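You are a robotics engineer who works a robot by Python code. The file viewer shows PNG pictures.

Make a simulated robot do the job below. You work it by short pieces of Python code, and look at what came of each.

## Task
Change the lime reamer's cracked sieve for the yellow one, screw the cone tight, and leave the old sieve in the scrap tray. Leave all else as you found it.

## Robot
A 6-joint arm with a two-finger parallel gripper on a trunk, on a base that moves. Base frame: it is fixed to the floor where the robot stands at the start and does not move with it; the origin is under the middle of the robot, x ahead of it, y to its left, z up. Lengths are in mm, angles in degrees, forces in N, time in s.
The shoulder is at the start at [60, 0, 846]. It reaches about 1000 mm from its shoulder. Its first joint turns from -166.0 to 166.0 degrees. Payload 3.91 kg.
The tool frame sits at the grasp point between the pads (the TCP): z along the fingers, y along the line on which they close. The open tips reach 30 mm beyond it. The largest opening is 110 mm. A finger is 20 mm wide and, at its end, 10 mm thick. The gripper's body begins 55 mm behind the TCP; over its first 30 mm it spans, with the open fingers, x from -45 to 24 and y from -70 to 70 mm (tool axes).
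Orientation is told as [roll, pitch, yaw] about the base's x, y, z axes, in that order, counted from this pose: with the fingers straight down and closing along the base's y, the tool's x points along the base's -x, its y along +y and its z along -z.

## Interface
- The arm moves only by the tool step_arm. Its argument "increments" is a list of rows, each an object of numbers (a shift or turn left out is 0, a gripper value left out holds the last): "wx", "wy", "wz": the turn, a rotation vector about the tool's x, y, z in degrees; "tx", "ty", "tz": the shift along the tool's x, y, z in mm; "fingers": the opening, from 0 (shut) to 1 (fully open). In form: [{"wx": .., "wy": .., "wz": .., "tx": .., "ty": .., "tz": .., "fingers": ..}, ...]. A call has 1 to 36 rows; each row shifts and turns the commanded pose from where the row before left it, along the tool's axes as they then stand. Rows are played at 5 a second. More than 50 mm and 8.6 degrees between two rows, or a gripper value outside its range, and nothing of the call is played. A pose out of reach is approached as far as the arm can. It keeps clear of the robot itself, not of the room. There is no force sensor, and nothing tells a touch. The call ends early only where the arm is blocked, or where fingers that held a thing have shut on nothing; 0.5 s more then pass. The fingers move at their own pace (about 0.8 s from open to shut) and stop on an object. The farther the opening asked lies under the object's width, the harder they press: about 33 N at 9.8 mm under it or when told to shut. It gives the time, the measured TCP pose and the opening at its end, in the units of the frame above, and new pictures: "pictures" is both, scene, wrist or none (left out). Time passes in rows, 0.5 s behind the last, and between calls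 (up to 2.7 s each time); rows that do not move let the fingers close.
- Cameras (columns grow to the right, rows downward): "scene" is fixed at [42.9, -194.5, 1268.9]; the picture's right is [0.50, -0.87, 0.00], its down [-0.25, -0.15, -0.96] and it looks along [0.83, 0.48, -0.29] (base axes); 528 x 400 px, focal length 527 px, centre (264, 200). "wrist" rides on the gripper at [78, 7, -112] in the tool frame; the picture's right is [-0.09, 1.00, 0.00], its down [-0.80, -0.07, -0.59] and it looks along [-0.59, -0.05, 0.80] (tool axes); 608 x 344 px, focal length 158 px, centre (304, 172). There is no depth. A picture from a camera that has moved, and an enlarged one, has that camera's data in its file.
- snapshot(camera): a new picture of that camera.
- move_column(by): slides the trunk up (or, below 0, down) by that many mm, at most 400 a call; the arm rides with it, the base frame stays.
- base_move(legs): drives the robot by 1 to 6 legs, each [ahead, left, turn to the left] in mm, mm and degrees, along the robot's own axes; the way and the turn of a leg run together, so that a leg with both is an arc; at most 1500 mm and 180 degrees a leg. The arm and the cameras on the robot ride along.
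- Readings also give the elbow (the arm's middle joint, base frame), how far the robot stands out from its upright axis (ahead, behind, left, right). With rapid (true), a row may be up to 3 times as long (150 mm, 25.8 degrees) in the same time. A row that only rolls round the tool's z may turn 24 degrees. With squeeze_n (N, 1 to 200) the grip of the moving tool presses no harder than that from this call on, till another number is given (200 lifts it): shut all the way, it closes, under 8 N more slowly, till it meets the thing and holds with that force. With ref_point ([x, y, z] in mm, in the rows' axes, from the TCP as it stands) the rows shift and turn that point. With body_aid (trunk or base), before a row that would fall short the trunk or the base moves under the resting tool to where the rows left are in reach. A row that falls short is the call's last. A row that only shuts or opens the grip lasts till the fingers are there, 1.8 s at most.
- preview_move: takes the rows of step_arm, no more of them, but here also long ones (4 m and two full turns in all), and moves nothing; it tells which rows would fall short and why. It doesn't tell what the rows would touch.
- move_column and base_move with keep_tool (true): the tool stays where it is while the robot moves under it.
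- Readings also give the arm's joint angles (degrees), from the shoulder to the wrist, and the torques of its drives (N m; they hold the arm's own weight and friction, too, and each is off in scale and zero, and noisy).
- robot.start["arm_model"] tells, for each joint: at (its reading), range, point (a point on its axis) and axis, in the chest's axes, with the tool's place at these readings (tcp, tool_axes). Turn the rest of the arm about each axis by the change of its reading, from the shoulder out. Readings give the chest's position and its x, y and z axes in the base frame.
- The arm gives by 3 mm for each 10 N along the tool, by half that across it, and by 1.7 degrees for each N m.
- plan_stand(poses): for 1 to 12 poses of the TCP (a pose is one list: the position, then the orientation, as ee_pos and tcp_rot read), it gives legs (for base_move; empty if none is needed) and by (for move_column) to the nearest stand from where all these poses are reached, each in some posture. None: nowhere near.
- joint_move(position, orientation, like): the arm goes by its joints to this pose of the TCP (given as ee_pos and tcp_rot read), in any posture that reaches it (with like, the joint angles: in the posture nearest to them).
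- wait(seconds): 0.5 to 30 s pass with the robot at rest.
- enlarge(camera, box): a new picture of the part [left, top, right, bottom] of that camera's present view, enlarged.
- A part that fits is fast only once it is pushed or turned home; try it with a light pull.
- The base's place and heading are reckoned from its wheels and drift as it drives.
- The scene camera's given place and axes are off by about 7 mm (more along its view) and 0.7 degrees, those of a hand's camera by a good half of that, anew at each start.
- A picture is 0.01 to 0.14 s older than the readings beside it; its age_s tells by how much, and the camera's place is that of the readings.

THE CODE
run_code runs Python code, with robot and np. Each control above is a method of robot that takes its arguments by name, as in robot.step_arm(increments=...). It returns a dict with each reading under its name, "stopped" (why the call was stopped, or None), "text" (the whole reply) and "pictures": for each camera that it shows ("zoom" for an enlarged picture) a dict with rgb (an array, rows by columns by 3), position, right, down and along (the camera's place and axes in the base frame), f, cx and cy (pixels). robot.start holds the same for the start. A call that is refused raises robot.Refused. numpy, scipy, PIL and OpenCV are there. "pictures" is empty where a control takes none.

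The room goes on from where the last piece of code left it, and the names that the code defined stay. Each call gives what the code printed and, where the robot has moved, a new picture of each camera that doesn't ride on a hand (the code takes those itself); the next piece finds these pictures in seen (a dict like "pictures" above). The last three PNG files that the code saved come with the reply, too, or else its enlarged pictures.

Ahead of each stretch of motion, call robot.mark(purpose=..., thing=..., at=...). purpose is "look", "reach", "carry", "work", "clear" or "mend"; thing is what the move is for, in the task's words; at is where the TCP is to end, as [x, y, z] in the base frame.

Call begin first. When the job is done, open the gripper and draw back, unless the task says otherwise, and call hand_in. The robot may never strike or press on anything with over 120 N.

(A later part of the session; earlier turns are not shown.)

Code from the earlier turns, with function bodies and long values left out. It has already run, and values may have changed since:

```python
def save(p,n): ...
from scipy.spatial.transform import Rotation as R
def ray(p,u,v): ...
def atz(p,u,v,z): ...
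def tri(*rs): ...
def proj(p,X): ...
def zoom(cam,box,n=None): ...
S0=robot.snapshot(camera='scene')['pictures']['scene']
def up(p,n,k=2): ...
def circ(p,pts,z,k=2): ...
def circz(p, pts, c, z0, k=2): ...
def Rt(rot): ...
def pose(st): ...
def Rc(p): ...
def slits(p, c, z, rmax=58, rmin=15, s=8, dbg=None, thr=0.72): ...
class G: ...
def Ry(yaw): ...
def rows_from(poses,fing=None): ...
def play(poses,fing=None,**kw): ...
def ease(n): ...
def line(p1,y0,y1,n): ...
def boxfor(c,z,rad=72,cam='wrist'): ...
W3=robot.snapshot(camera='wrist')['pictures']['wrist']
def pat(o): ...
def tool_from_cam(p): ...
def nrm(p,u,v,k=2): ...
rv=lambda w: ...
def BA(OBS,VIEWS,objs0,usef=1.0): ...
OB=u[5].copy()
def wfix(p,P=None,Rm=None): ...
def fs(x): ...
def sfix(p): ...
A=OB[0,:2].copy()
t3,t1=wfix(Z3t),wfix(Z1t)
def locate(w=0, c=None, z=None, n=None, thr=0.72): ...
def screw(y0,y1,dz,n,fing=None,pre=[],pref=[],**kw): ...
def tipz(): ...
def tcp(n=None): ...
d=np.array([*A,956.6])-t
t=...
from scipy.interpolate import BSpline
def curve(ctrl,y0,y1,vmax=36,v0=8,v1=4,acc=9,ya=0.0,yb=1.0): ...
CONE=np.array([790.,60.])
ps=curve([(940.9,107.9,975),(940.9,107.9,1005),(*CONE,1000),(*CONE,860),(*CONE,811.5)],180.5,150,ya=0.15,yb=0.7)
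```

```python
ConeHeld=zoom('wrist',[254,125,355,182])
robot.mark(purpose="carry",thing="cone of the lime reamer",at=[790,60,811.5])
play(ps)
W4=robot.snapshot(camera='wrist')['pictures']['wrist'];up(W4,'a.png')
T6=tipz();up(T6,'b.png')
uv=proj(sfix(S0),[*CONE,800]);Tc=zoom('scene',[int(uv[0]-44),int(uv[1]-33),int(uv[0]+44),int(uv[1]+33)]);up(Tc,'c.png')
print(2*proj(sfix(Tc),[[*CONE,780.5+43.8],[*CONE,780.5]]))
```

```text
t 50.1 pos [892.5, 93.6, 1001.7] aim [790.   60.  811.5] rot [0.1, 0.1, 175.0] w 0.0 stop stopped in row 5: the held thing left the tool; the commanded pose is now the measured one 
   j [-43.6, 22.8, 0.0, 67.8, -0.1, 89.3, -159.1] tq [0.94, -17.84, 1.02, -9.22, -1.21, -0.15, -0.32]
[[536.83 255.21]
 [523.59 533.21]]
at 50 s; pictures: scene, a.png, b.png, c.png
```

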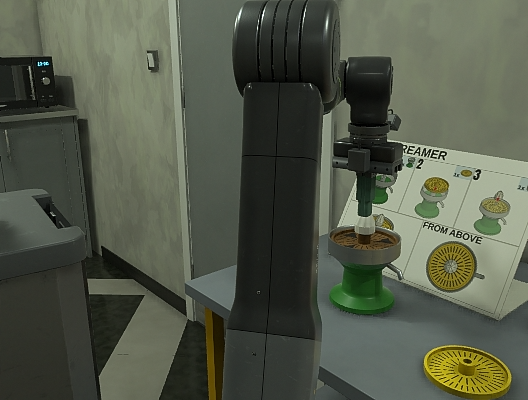

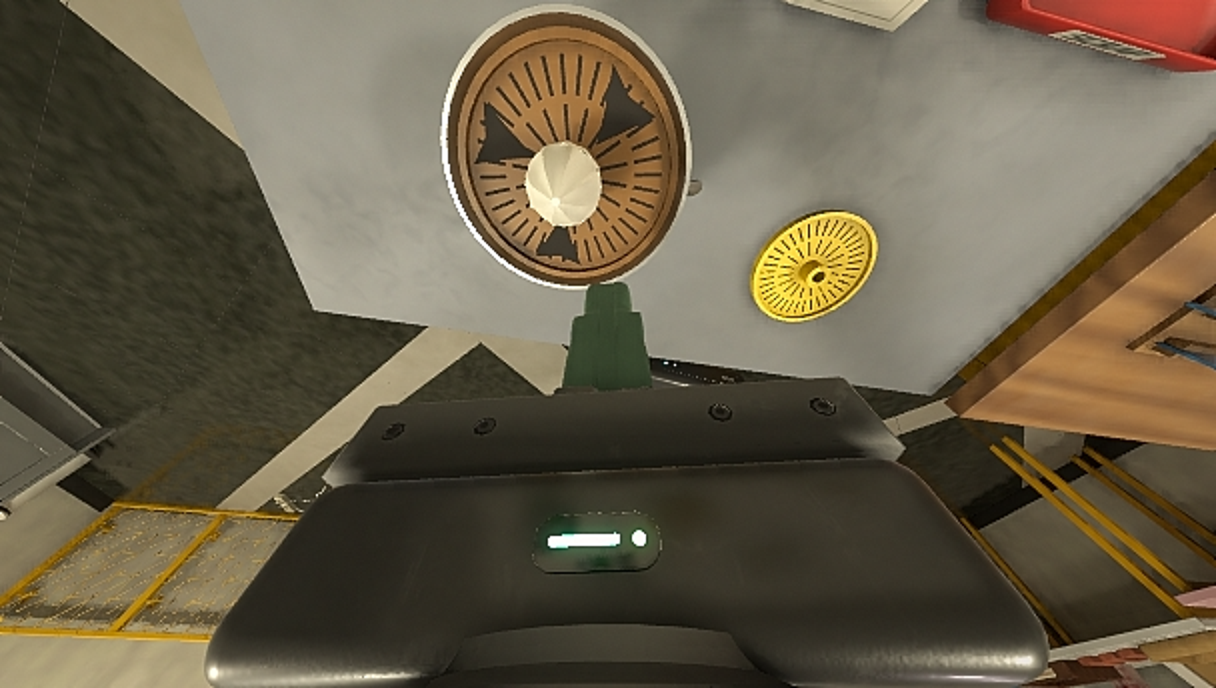

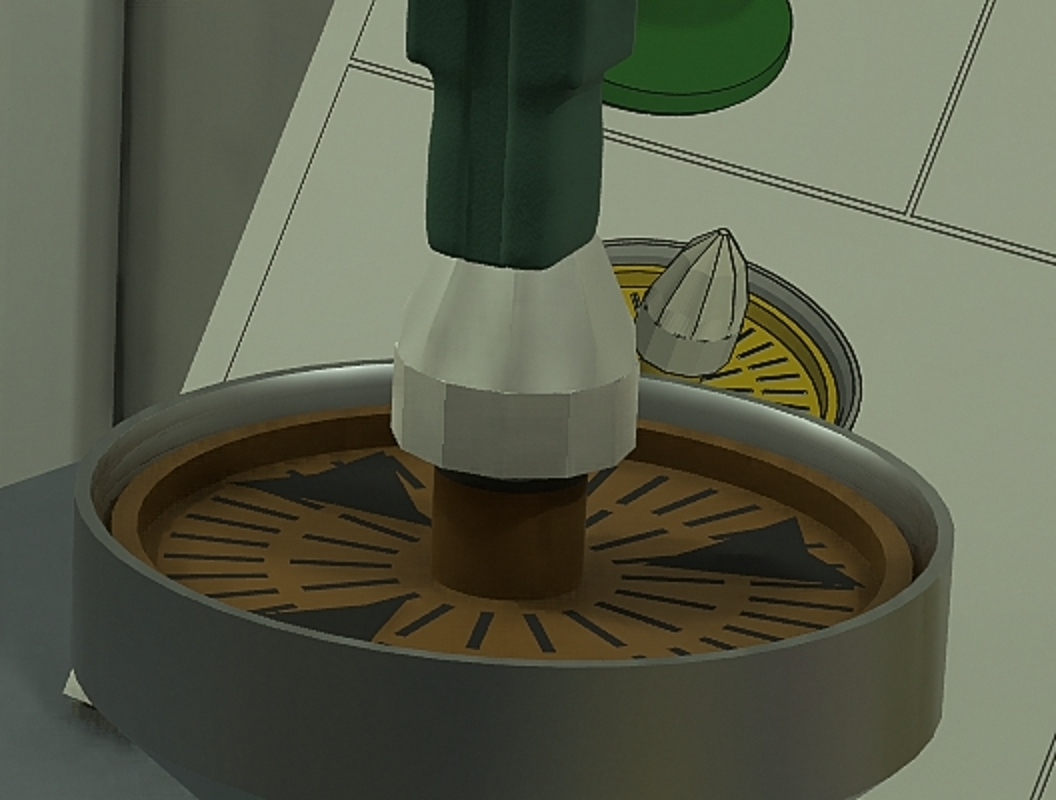

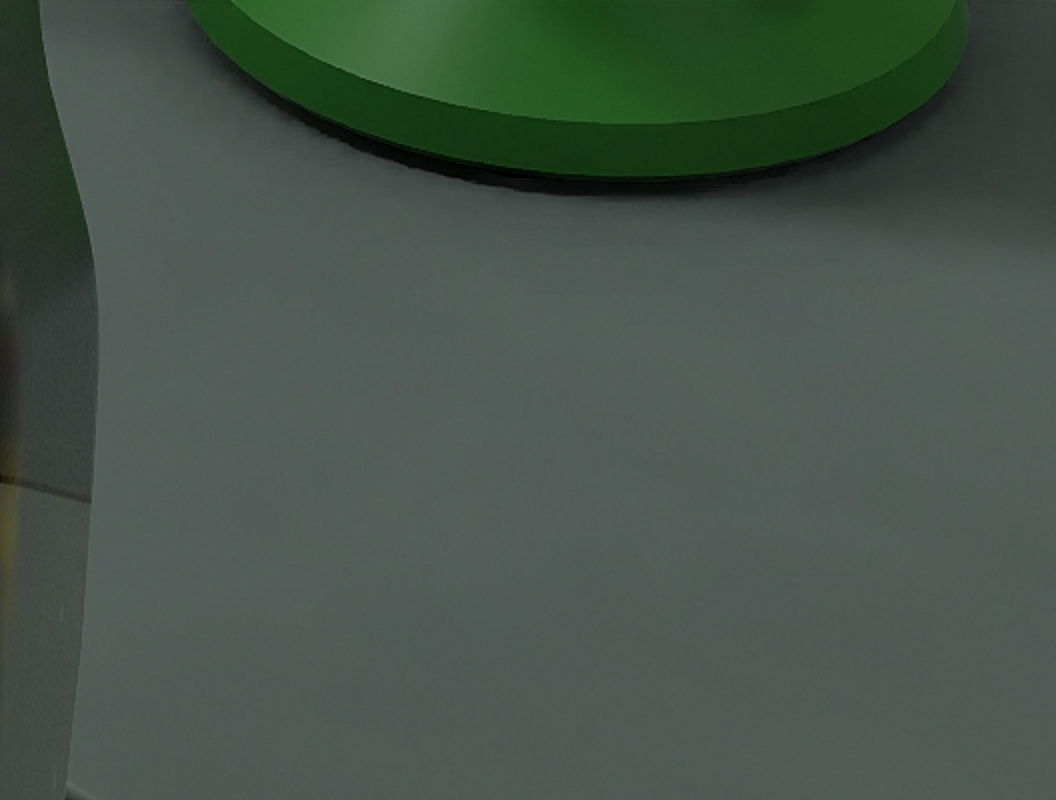

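```python
t=tcp()
G.P=t.copy();G.R=R.from_matrix([tool_from_cam(G.pic)[1],pose(G.st)[1]]).mean().as_matrix()
robot.mark(purpose="mend",thing="cone of the lime reamer",at=[941,108,956])
p0=G.P.copy();ps=[]
N=17
for i,s in enumerate(ease(N)):
    a=np.clip(s/0.62,0,1);a=3*a*a-2*a**3
    b=np.clip((s-0.5)/0.5,0,1);b=3*b*b-2*b**3
    ps.append((np.array([*(p0[:2]+(A-p0[:2])*a),p0[2]+3*min(1,s*4)*(1-b)+(956.2-p0[2])*b]),Ry(175+(61-175)*s)))
play(ps,[0.52]*N)
t=tcp('a.png');T7=tipz();up(T7,'b.png');up(ConeHeld,'c.png')
```

```text
slits 29 pattern [941.68 107.23 901.16   0.43   0.07  -0.07] tcp(cam) [ 893.75   93.03 1001.9 ] tcp-pattern [-47.93 -14.19 100.74] tool z [0.0011, -0.001, -1.0]
   tcp [ 893.03   93.7  1003.39]
t 53.9 pos [940.1, 107.4, 955.3] aim [941.  107.9 956.2] rot [0.1, 0.2, 61.2] w 57.5 stop None 
   j [-43.7, 30.6, 0.0, 64.3, 0.0, 85.1, -45.1] tq [0.39, -20.25, 1.23, -9.06, -1.06, -0.2, -0.35]
   slits 20 pattern [941.03 108.36 902.39   0.4   -0.1   -0.14] tcp(cam) [941.12 108.42 955.34] tcp-pattern [ 0.09  0.06 52.95] tool z [-0.0015, 0.0001, -1.0]
   tcp [941.05 107.96 955.59]
at 54 s; pictures: scene, a.png, b.png, c.png
```

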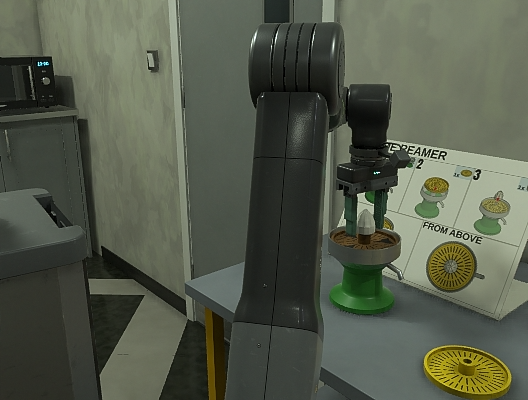

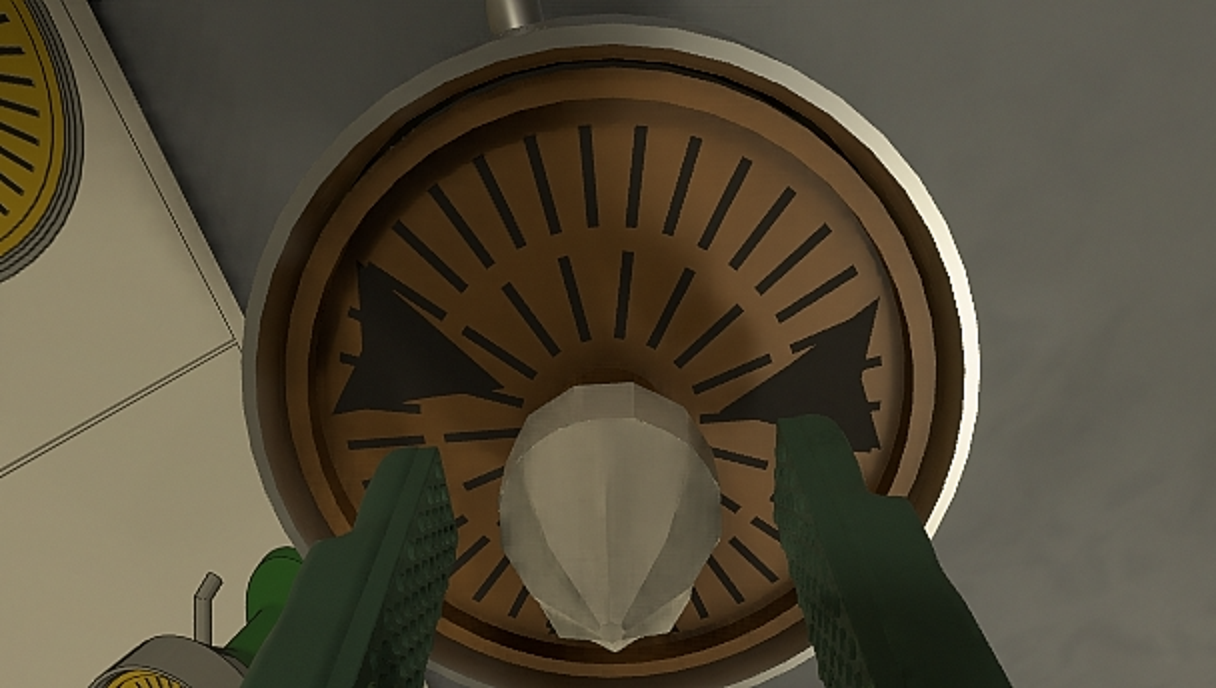

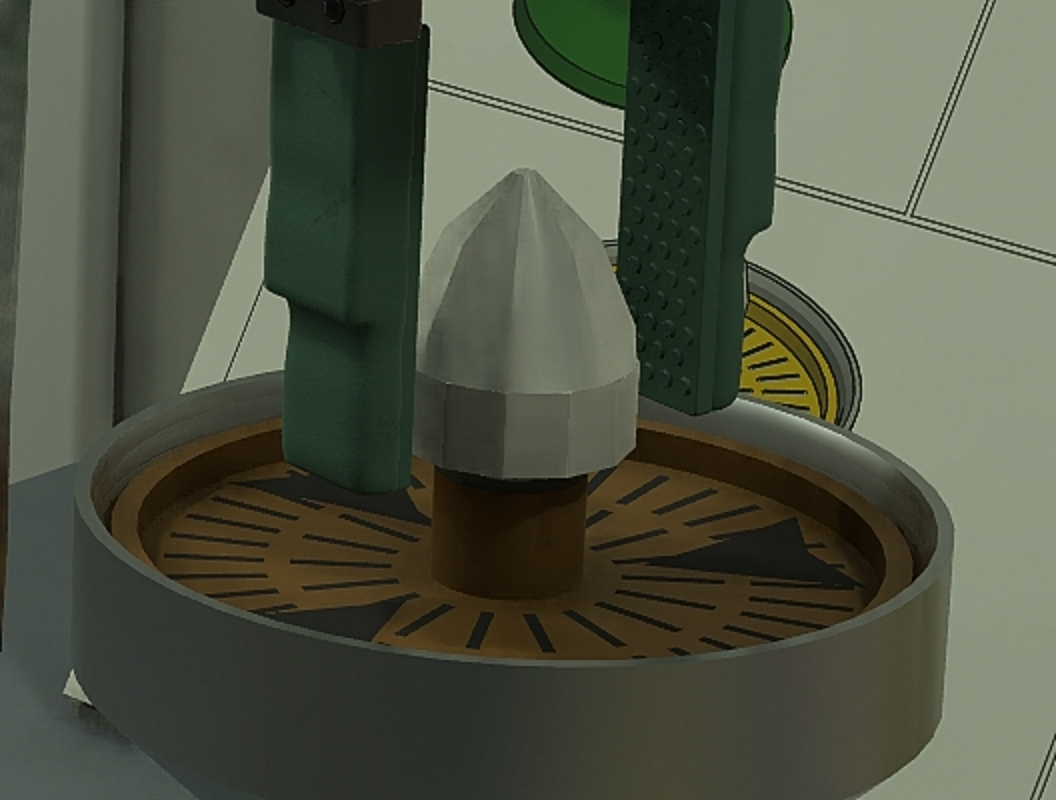

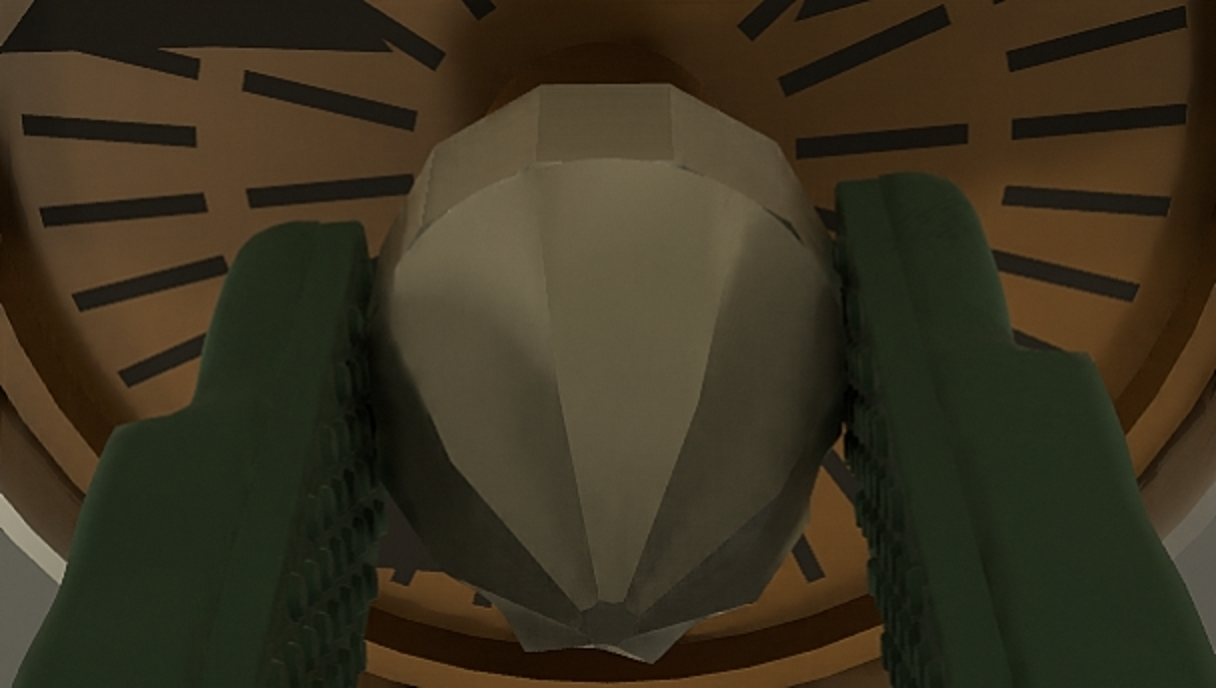

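```python
G.P=np.array([*A,955.6])
p=np.array([*A,956.3])
ps=[(p,Ry(61)),(p,Ry(61))]+[(p+[0,0,7*s],Ry(61+45*s)) for s in ease(7)]
play(ps,[None,0.0]+[None]*7)
t=tcp('a.png');T8=tipz();up(T8,'b.png')
```

```text
t 56.4 pos [940.5, 110.4, 962.4] aim [941.  107.9 963.3] rot [0.2, 0.1, 106.1] w 36.0 stop None 
   j [-43.7, 30.4, 0.0, 63.5, -0.1, 86.2, -90.0] tq [0.18, -20.2, 0.79, -8.84, -1.1, -0.06, -0.35]
   slits 22 pattern [941.31 106.53 902.23  -3.5   -0.02   0.02] tcp(cam) [940.63 107.48 962.99] tcp-pattern [-0.68  0.95 60.76] tool z [-0.0027, -0.0033, -1.0]
   tcp [940.28 108.84 963.4 ]
at 56 s; pictures: scene, a.png, b.png
```

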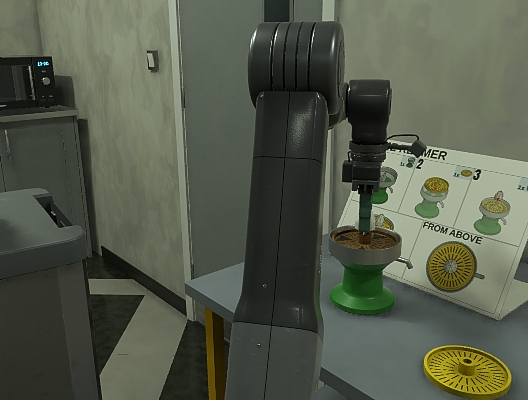

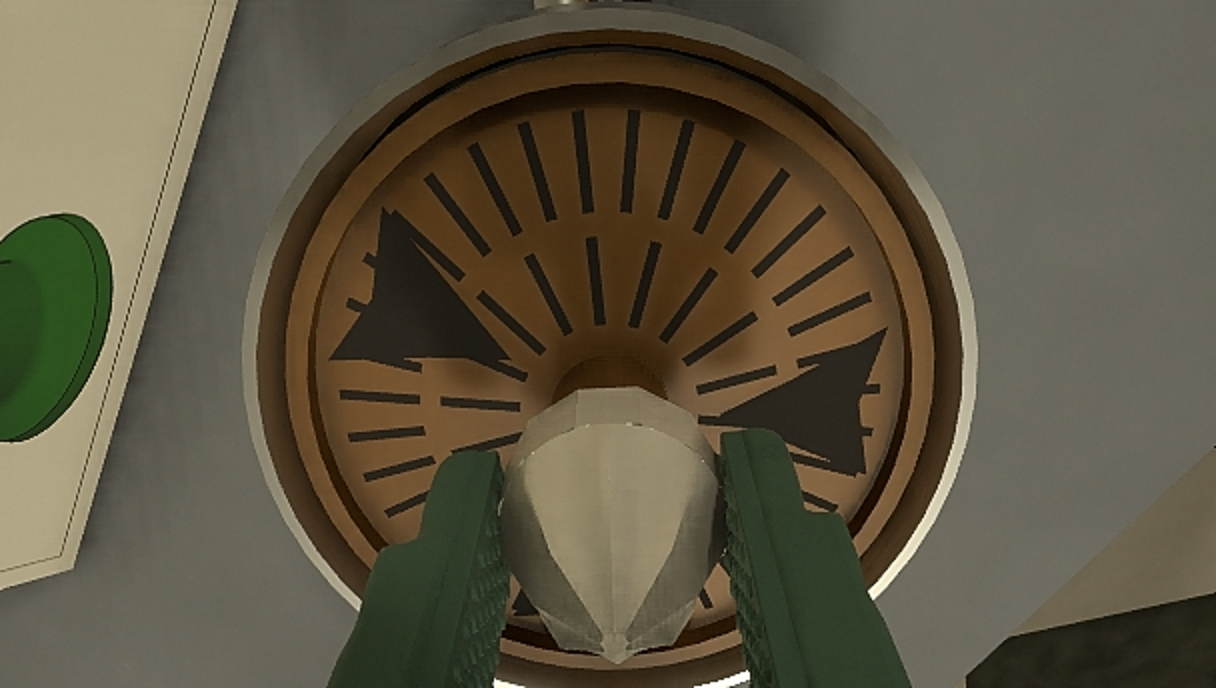

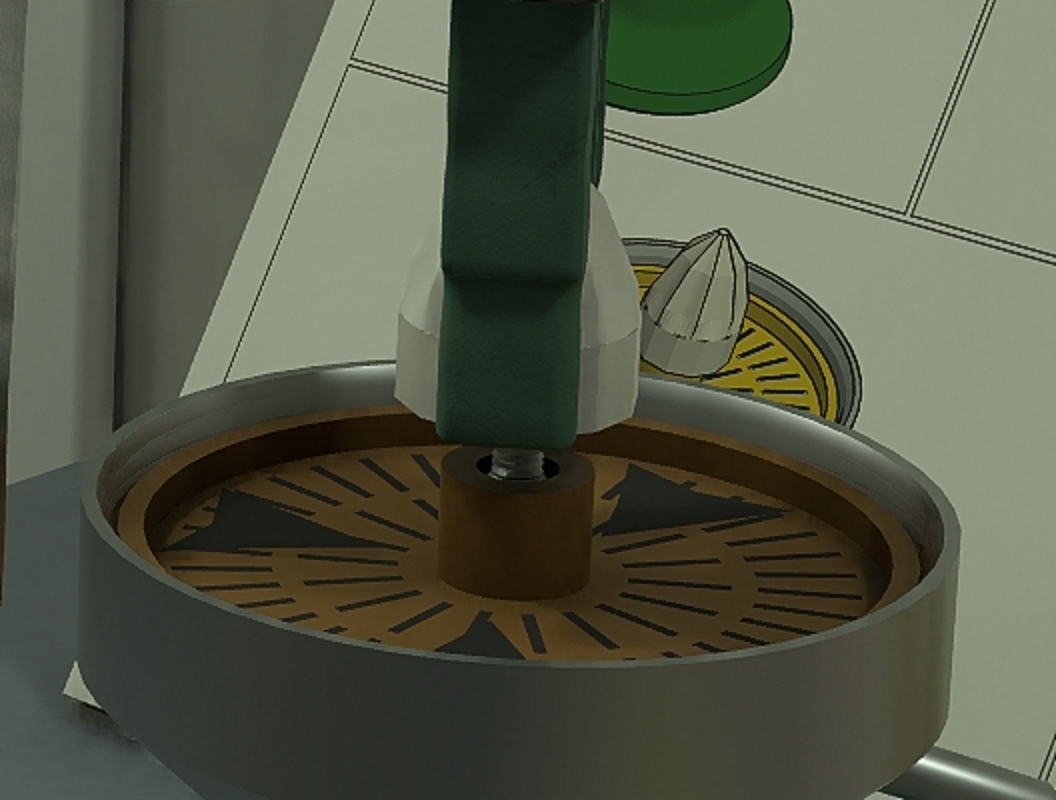

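```python
ConeHeld2=zoom('wrist',[254,125,355,182]);up(ConeHeld2,'a.png')
Zb1=zoom('scene',[320,245,420,321]);up(Zb1,'b.png')
W5=robot.snapshot(camera='wrist')['pictures']['wrist'];up(W5,'c.png')
```

```text
at 56 s; pictures: a.png, b.png, c.png
```

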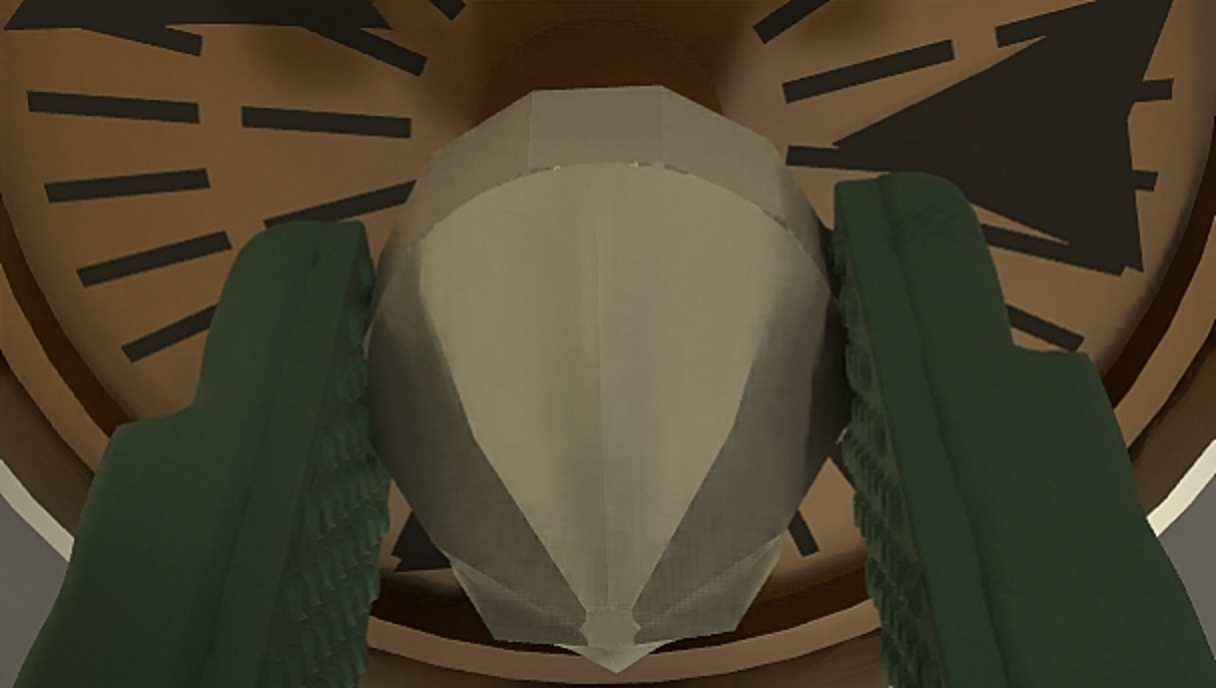

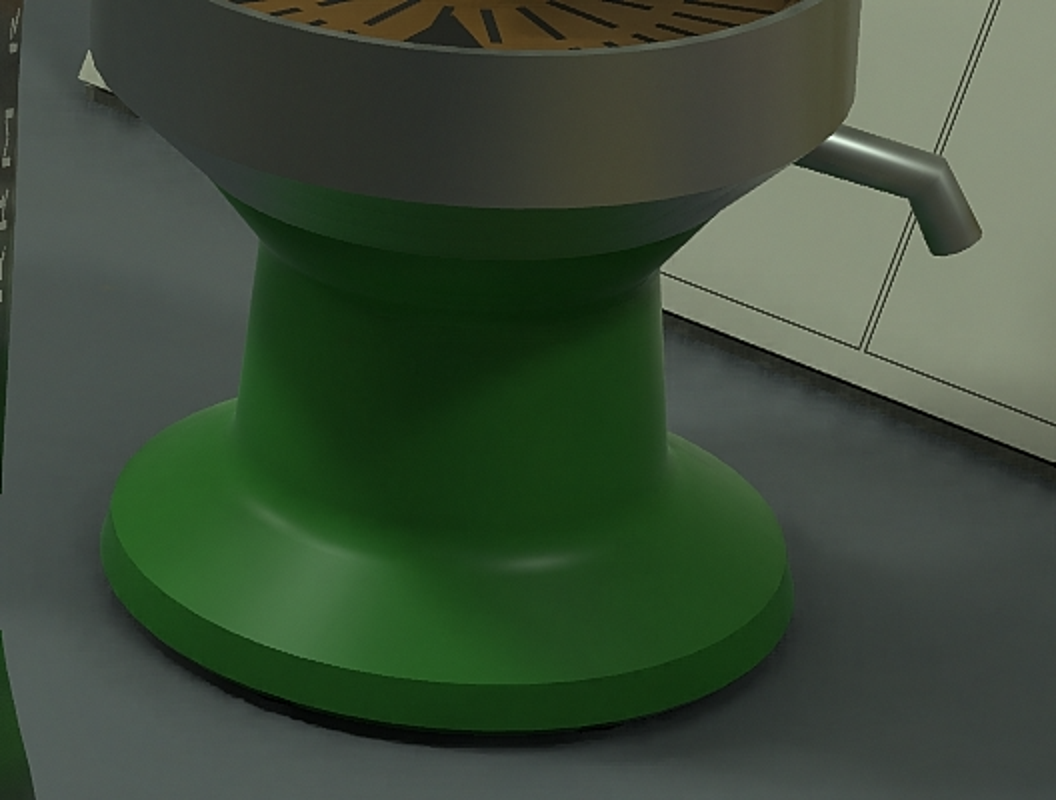

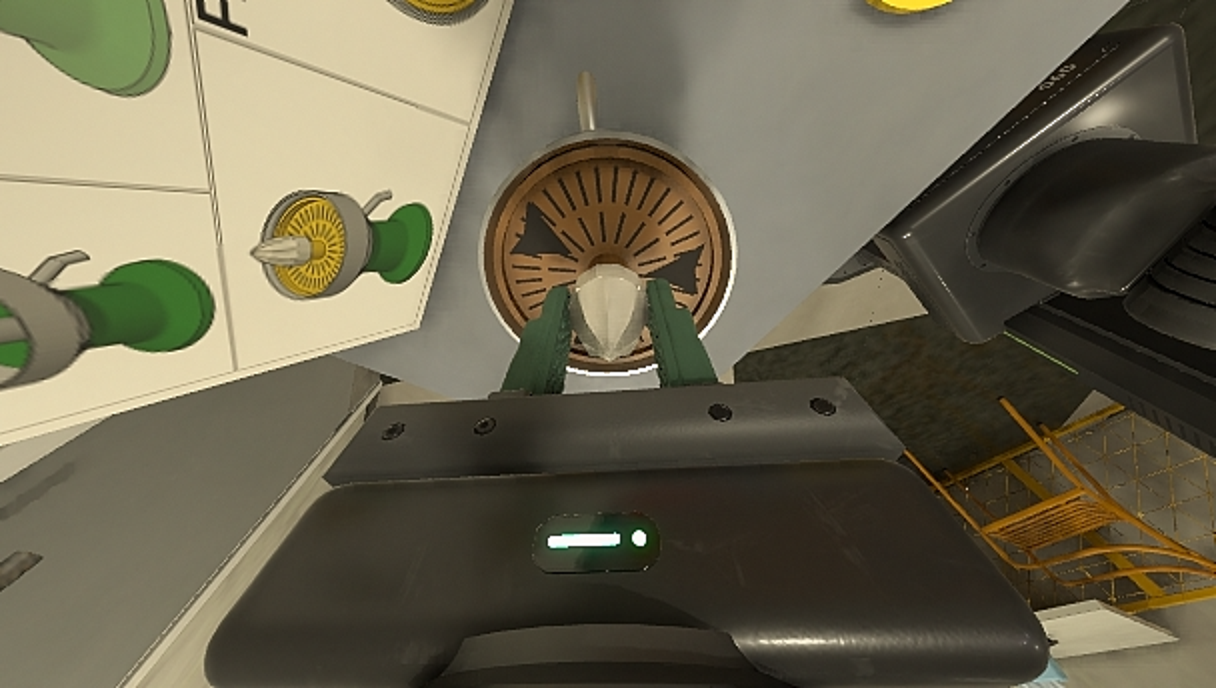

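```python
robot.mark(purpose="carry",thing="cone of the lime reamer",at=[790,60,811.5])
play(line(G.P+[0,0,16],106,106,6))
t=tcp('a.png');T9=tipz();up(T9,'b.png')
```

```text
t 58.1 pos [940.7, 106.5, 978.4] aim [941.  107.9 979.3] rot [0.2, 0.1, 106.0] w 36.0 stop None 
   j [-43.6, 30.0, 0.0, 61.4, -0.1, 88.7, -90.0] tq [0.37, -20.44, 0.93, -8.91, -1.14, -0.17, -0.3]
   slits 23 pattern [941.75 106.06 902.    -3.51  -0.     0.06] tcp(cam) [941.05 106.22 978.61] tcp-pattern [-0.71  0.16 76.61] tool z [-0.0048, -0.0034, -1.0]
   tcp [940.25 108.05 979.26]
at 58 s; pictures: scene, a.png, b.png
```

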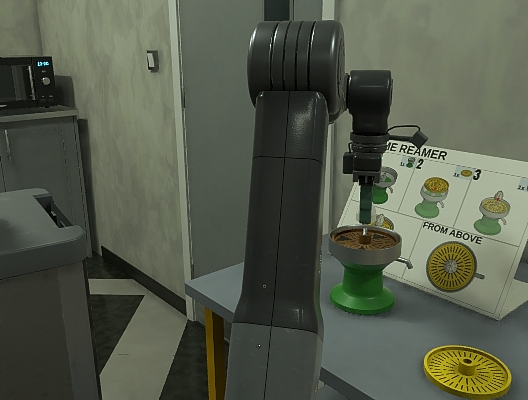

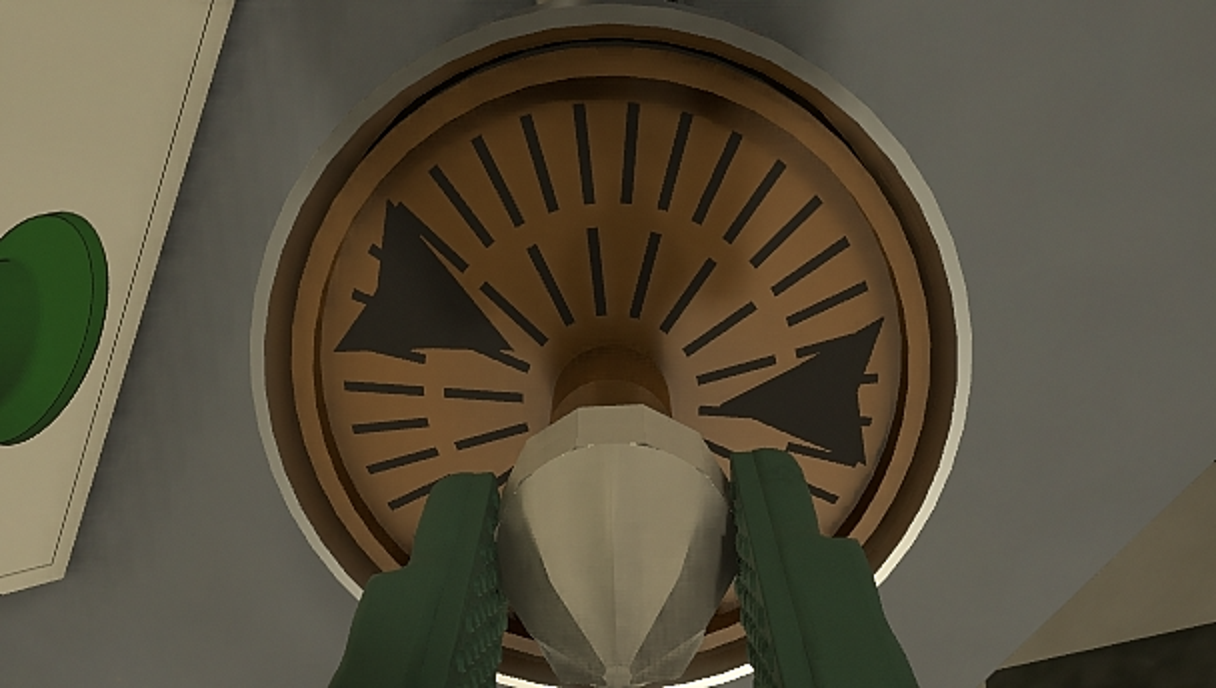

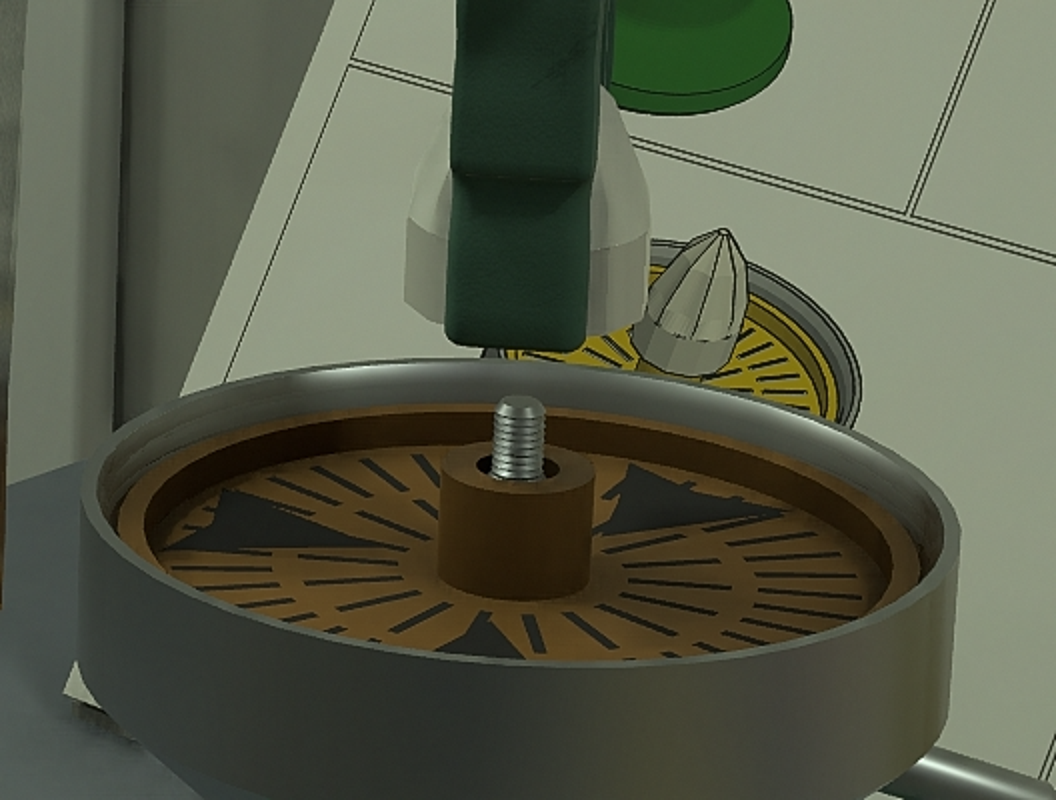

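```python
ps=curve([(900,95,990),(*CONE,985),(*CONE,860),(*CONE,811.5)],106,150,ya=0.0,yb=0.75)
print(np.array([p for p,_ in ps]).round(0).tolist())
play(ps)
W4=robot.snapshot(camera='wrist')['pictures']['wrist'];up(W4,'a.png')
ConeHeld3=zoom('wrist',[254,125,355,182]);up(ConeHeld3,'b.png')
uv=proj(sfix(S0),[*CONE,800]);cbox=[int(uv[0]-44),int(uv[1]-33),int(uv[0]+44),int(uv[1]+33)];Tc=zoom('scene',cbox);up(Tc,'c.png')
print(2*proj(sfix(Tc),[[*CONE,780.5+43.8],[*CONE,780.5]]),tool_from_cam(W4)[0])
```

```text
[[934.0, 106.0, 981.0], [919.0, 101.0, 984.0], [896.0, 94.0, 987.0], [866.0, 84.0, 988.0], [834.0, 74.0, 986.0], [805.0, 65.0, 972.0], [792.0, 60.0, 942.0], [790.0, 60.0, 909.0], [790.0, 60.0, 881.0], [790.0, 60.0, 857.0], [790.0, 60.0, 839.0], [790.0, 60.0, 825.0], [790.0, 60.0, 816.0], [790.0, 60.0, 812.0]]
t 61.3 pos [789.3, 59.3, 811.5] aim [790.   60.  811.5] rot [-0.2, 0.0, 149.9] w 36.0 stop None 
   j [-42.9, 21.0, 0.0, 104.4, 0.1, 54.4, -134.7] tq [0.91, -13.72, 1.03, -5.8, -0.76, -0.16, -0.34]
[[536.83 255.21]
 [523.59 533.21]] [790.39  58.52 809.78]
at 61 s; pictures: scene, a.png, b.png, c.png
```

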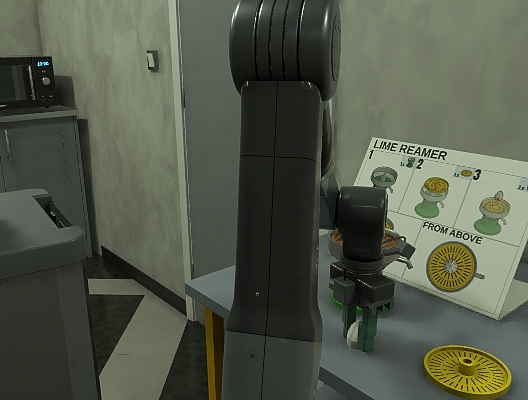

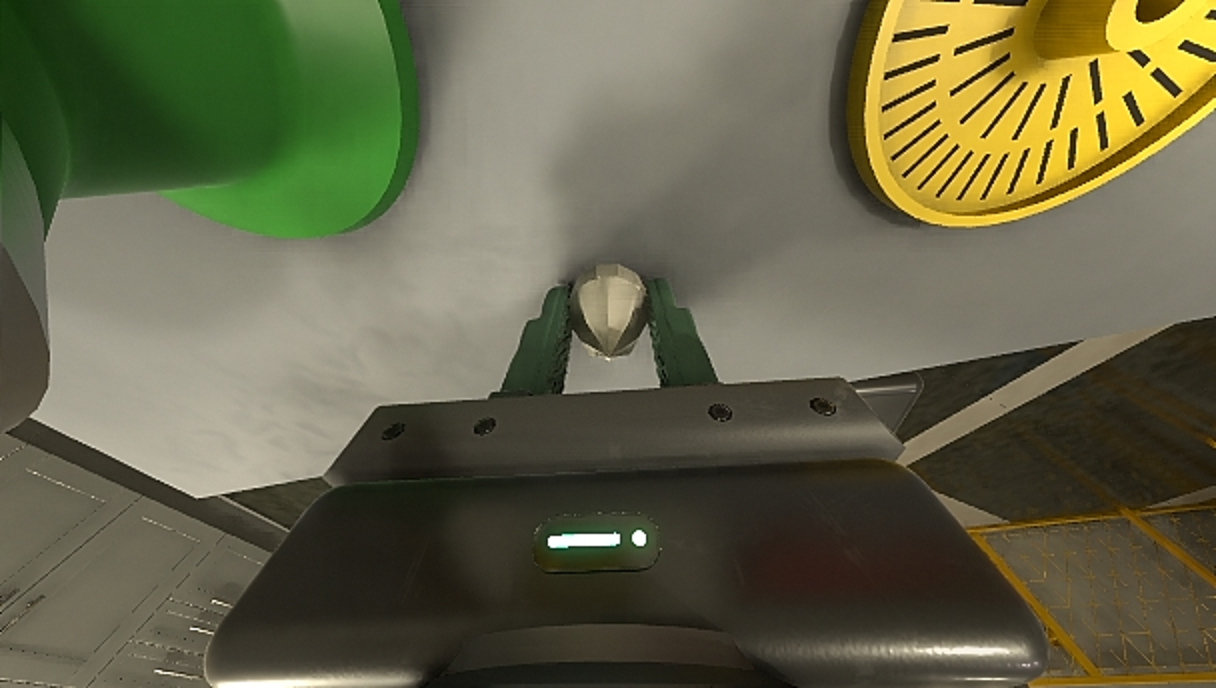

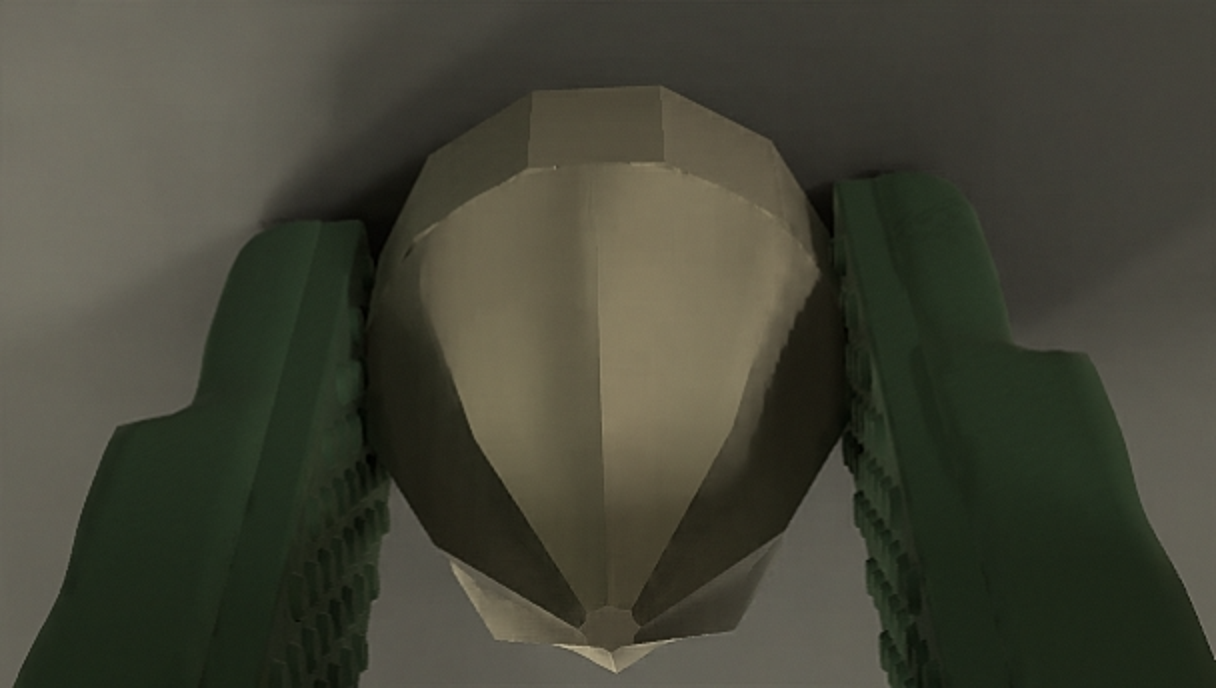

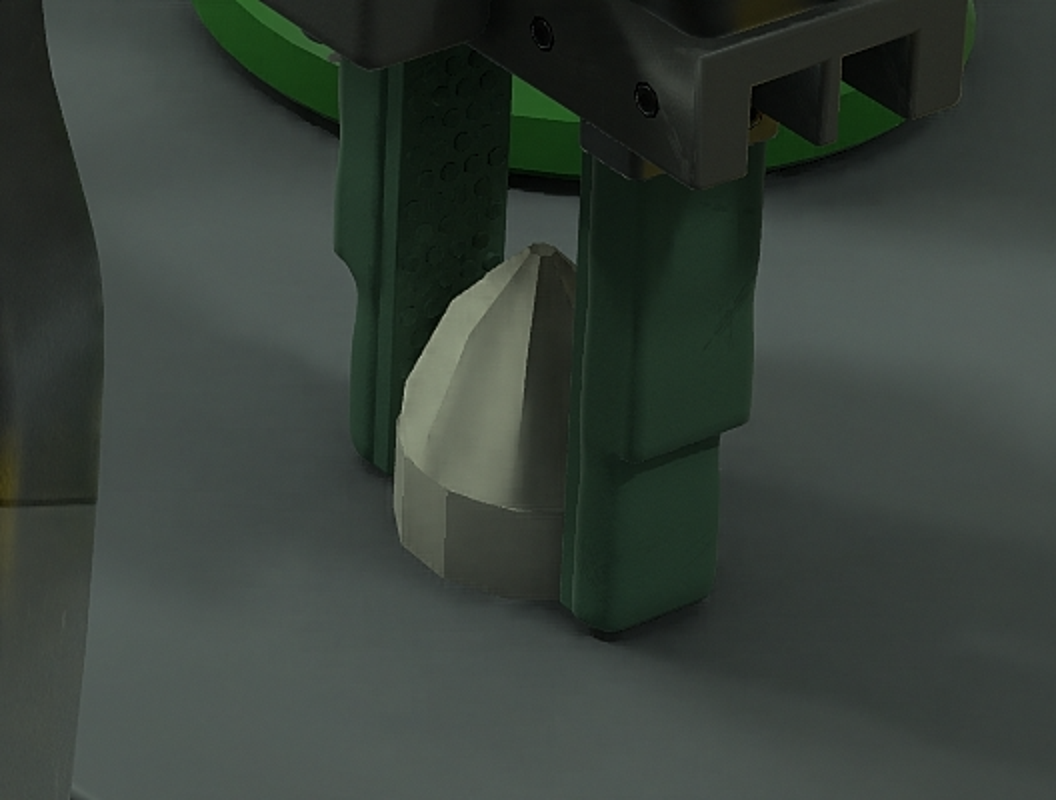

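```python
robot.mark(purpose="clear",thing="cone of the lime reamer",at=[790,60,811.5])
play([(G.P.copy(),G.R)],[0.48])
ConeRel=zoom('wrist',[254,125,355,182]);Tc1=zoom('scene',cbox)
A=np.array([941.4,106.9]);OB[0,:2]=A
robot.mark(purpose="reach",thing="cracked sieve",at=[*A,935])
ps=curve([(*CONE,880),(*CONE,985),(*A,1000),(*A,965),(*A,935.3)],150,150)
print(np.array([p for p,_ in ps]).round(0).tolist())
play(ps)
t=tcp('a.png');T10=tipz();up(T10,'b.png');Tc2=zoom('scene',cbox);up(Tc2,'c.png')
```

```text
t 62.9 pos [790.9, 59.4, 811.4] aim [790.   60.  811.5] rot [0.1, 0.1, 150.1] w 53.2 stop None 
   j [-42.8, 21.3, 0.0, 104.2, 0.0, 54.4, -135.0] tq [-0.35, -13.23, 1.08, -6.82, -0.78, -0.15, -0.26]
[[790.0, 60.0, 820.0], [790.0, 60.0, 836.0], [790.0, 60.0, 862.0], [790.0, 60.0, 895.0], [790.0, 60.0, 930.0], [799.0, 63.0, 963.0], [826.0, 71.0, 984.0], [859.0, 81.0, 992.0], [892.0, 91.0, 994.0], [920.0, 100.0, 994.0], [941.0, 107.0, 984.0], [941.0, 107.0, 964.0], [941.0, 107.0, 949.0], [941.0, 107.0, 940.0], [941.0, 107.0, 935.0]]
t 66.9 pos [941.9, 107.6, 933.6] aim [941.4 106.9 935.3] rot [0.1, 0.1, 150.1] w 53.0 stop None 
   j [-43.5, 31.4, 0.0, 66.6, 0.0, 81.9, -134.3] tq [0.61, -21.36, 1.02, -8.79, -1.05, -0.23, -0.34]
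   slits 25 pattern [941.15 106.51 901.42  -3.43   0.    -0.18] tcp(cam) [941.67 106.6  933.3 ] tcp-pattern [ 0.52  0.09 31.87] tool z [0.0029, -0.0004, -1.0]
   tcp [941.92 106.99 934.52]
at 67 s; pictures: scene, a.png, b.png, c.png
```

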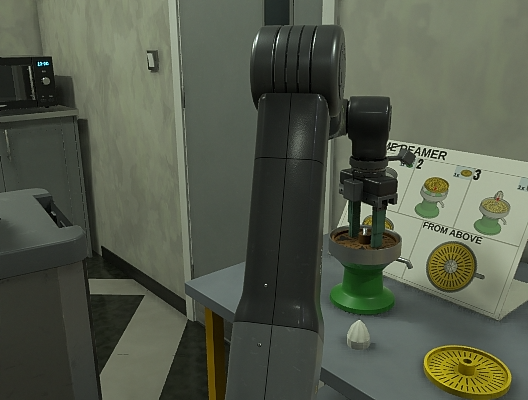

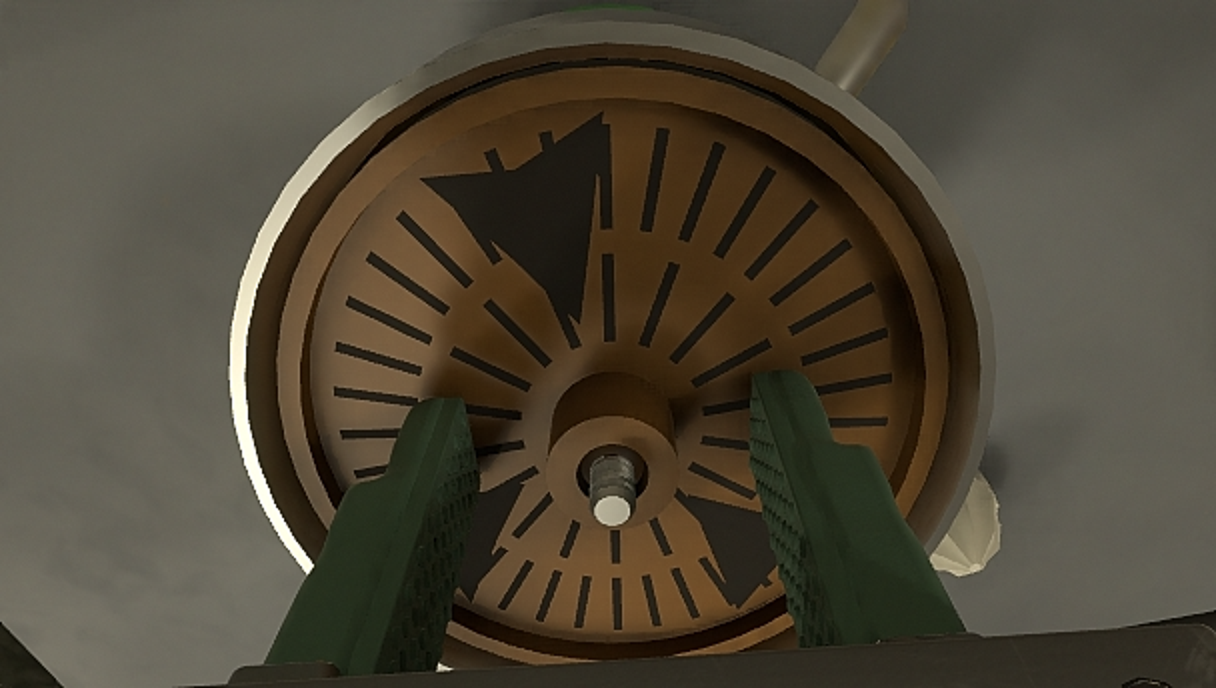

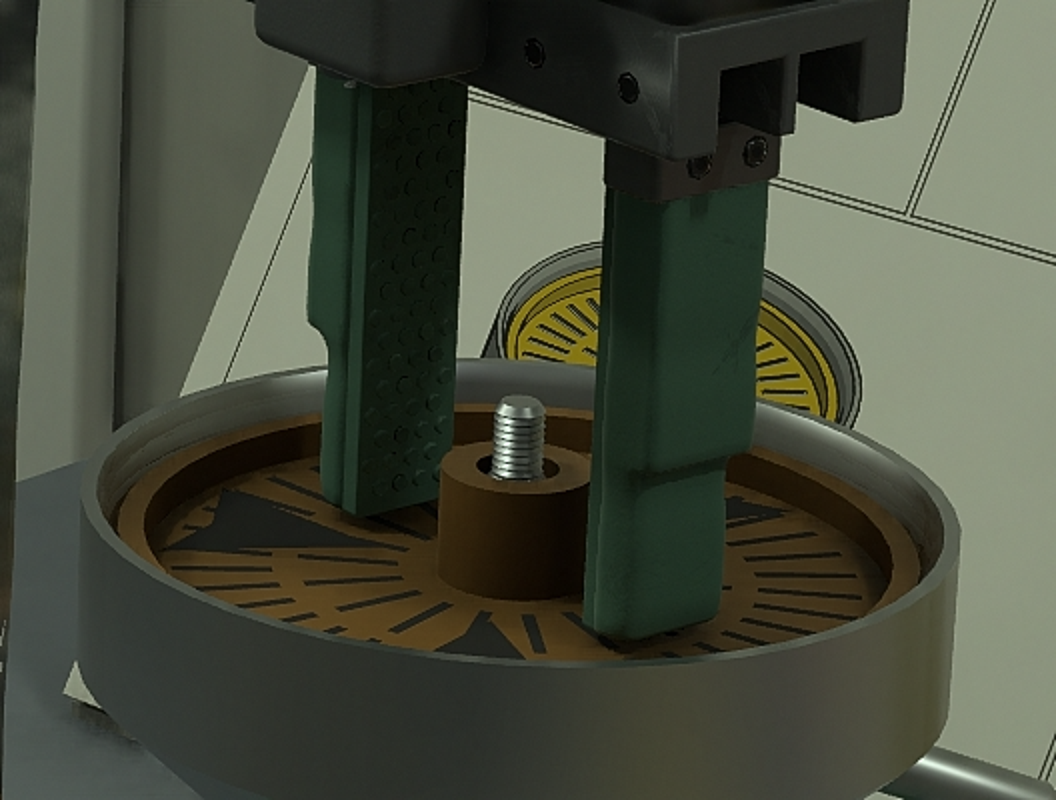

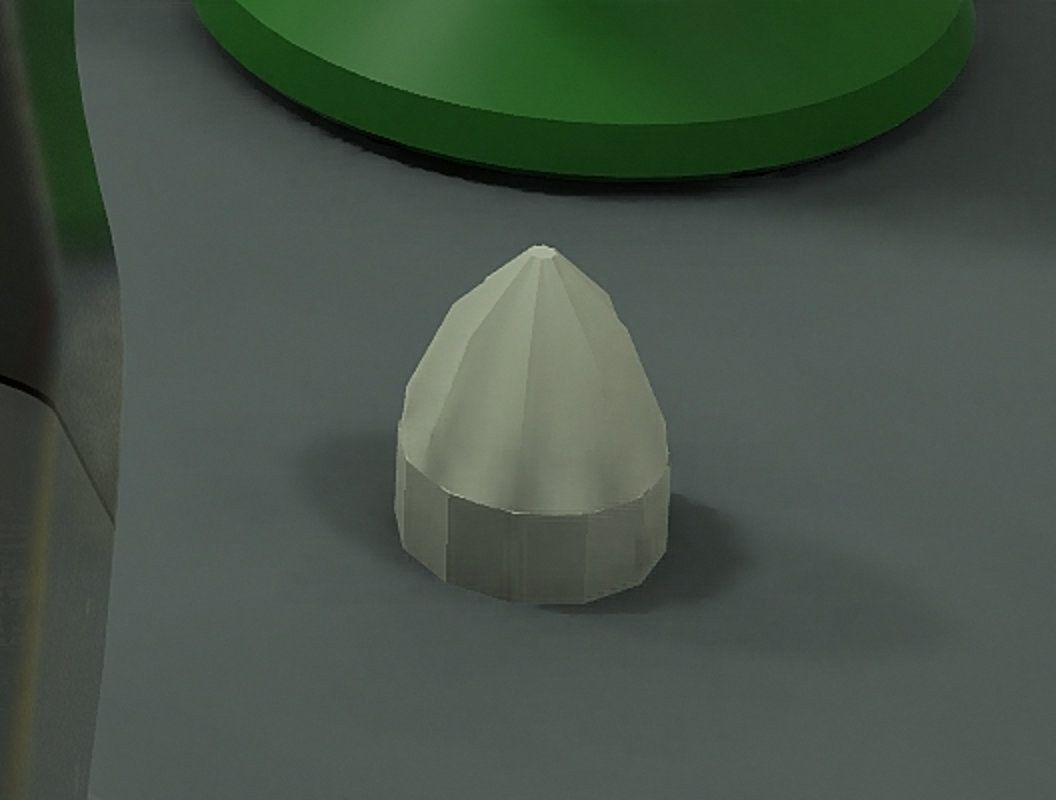

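```python
Zh=G.pic;qh=wfix(Zh,P=t)
print('spindle',tri(ray(qh,612/2,511/2),ray(sfix(T10),520.5/2,401.5/2)))
TR=np.array([atz(t3,uv[0]/2,uv[1]/2,811) for uv in ((165,245),(362,603),(1125,272))]);print(TR)
print(atz(wfix(W3),1078/2,292/2,811))
G.P=t.copy()
robot.mark(purpose="carry",thing="cracked sieve",at=[1025,-308,819])
ps=[(G.P.copy(),G.R)]+[(np.array([*(t[:2]+(A-t[:2])*min(1,s*8)),t[2]+52*s]),Ry(150)) for s in np.cumsum([1.5,3,4,5,6,7,8,8,6,3.5])/52]
play(ps,[0.0]+[None]*10)
x,P,Rm=locate(c=A,z=G.P[2]-32,n='a.png');T11=zoom('scene',[315,185,420,290]);up(T11,'b.png')
```

```text
spindle (array([941.33, 107.06, 931.24]), [0.01551631859794897, 0.015516318598016542])
[[ 976.57 -195.58  811.  ]
 [ 914.51 -370.32  811.  ]
 [1089.07 -435.32  811.  ]]
[1101.42 -398.7   811.  ]
t 69.9 pos [940.1, 105.9, 987.3] aim [941.4 106.9 986.5] rot [0.2, 0.0, 150.1] w 22.5 stop None 
   j [-43.5, 29.8, 0.0, 60.5, 0.0, 89.8, -134.4] tq [0.46, -21.29, 1.03, -9.04, -1.12, -0.13, -0.38]
   slits 26 pattern [941.36 105.43 954.88  -3.53   0.07  -0.06] tcp(cam) [941.39 105.47 986.94] tcp-pattern [ 0.03  0.04 32.07] tool z [-0.001, -0.0005, -1.0]
at 70 s; pictures: scene, a.png, b.png
```

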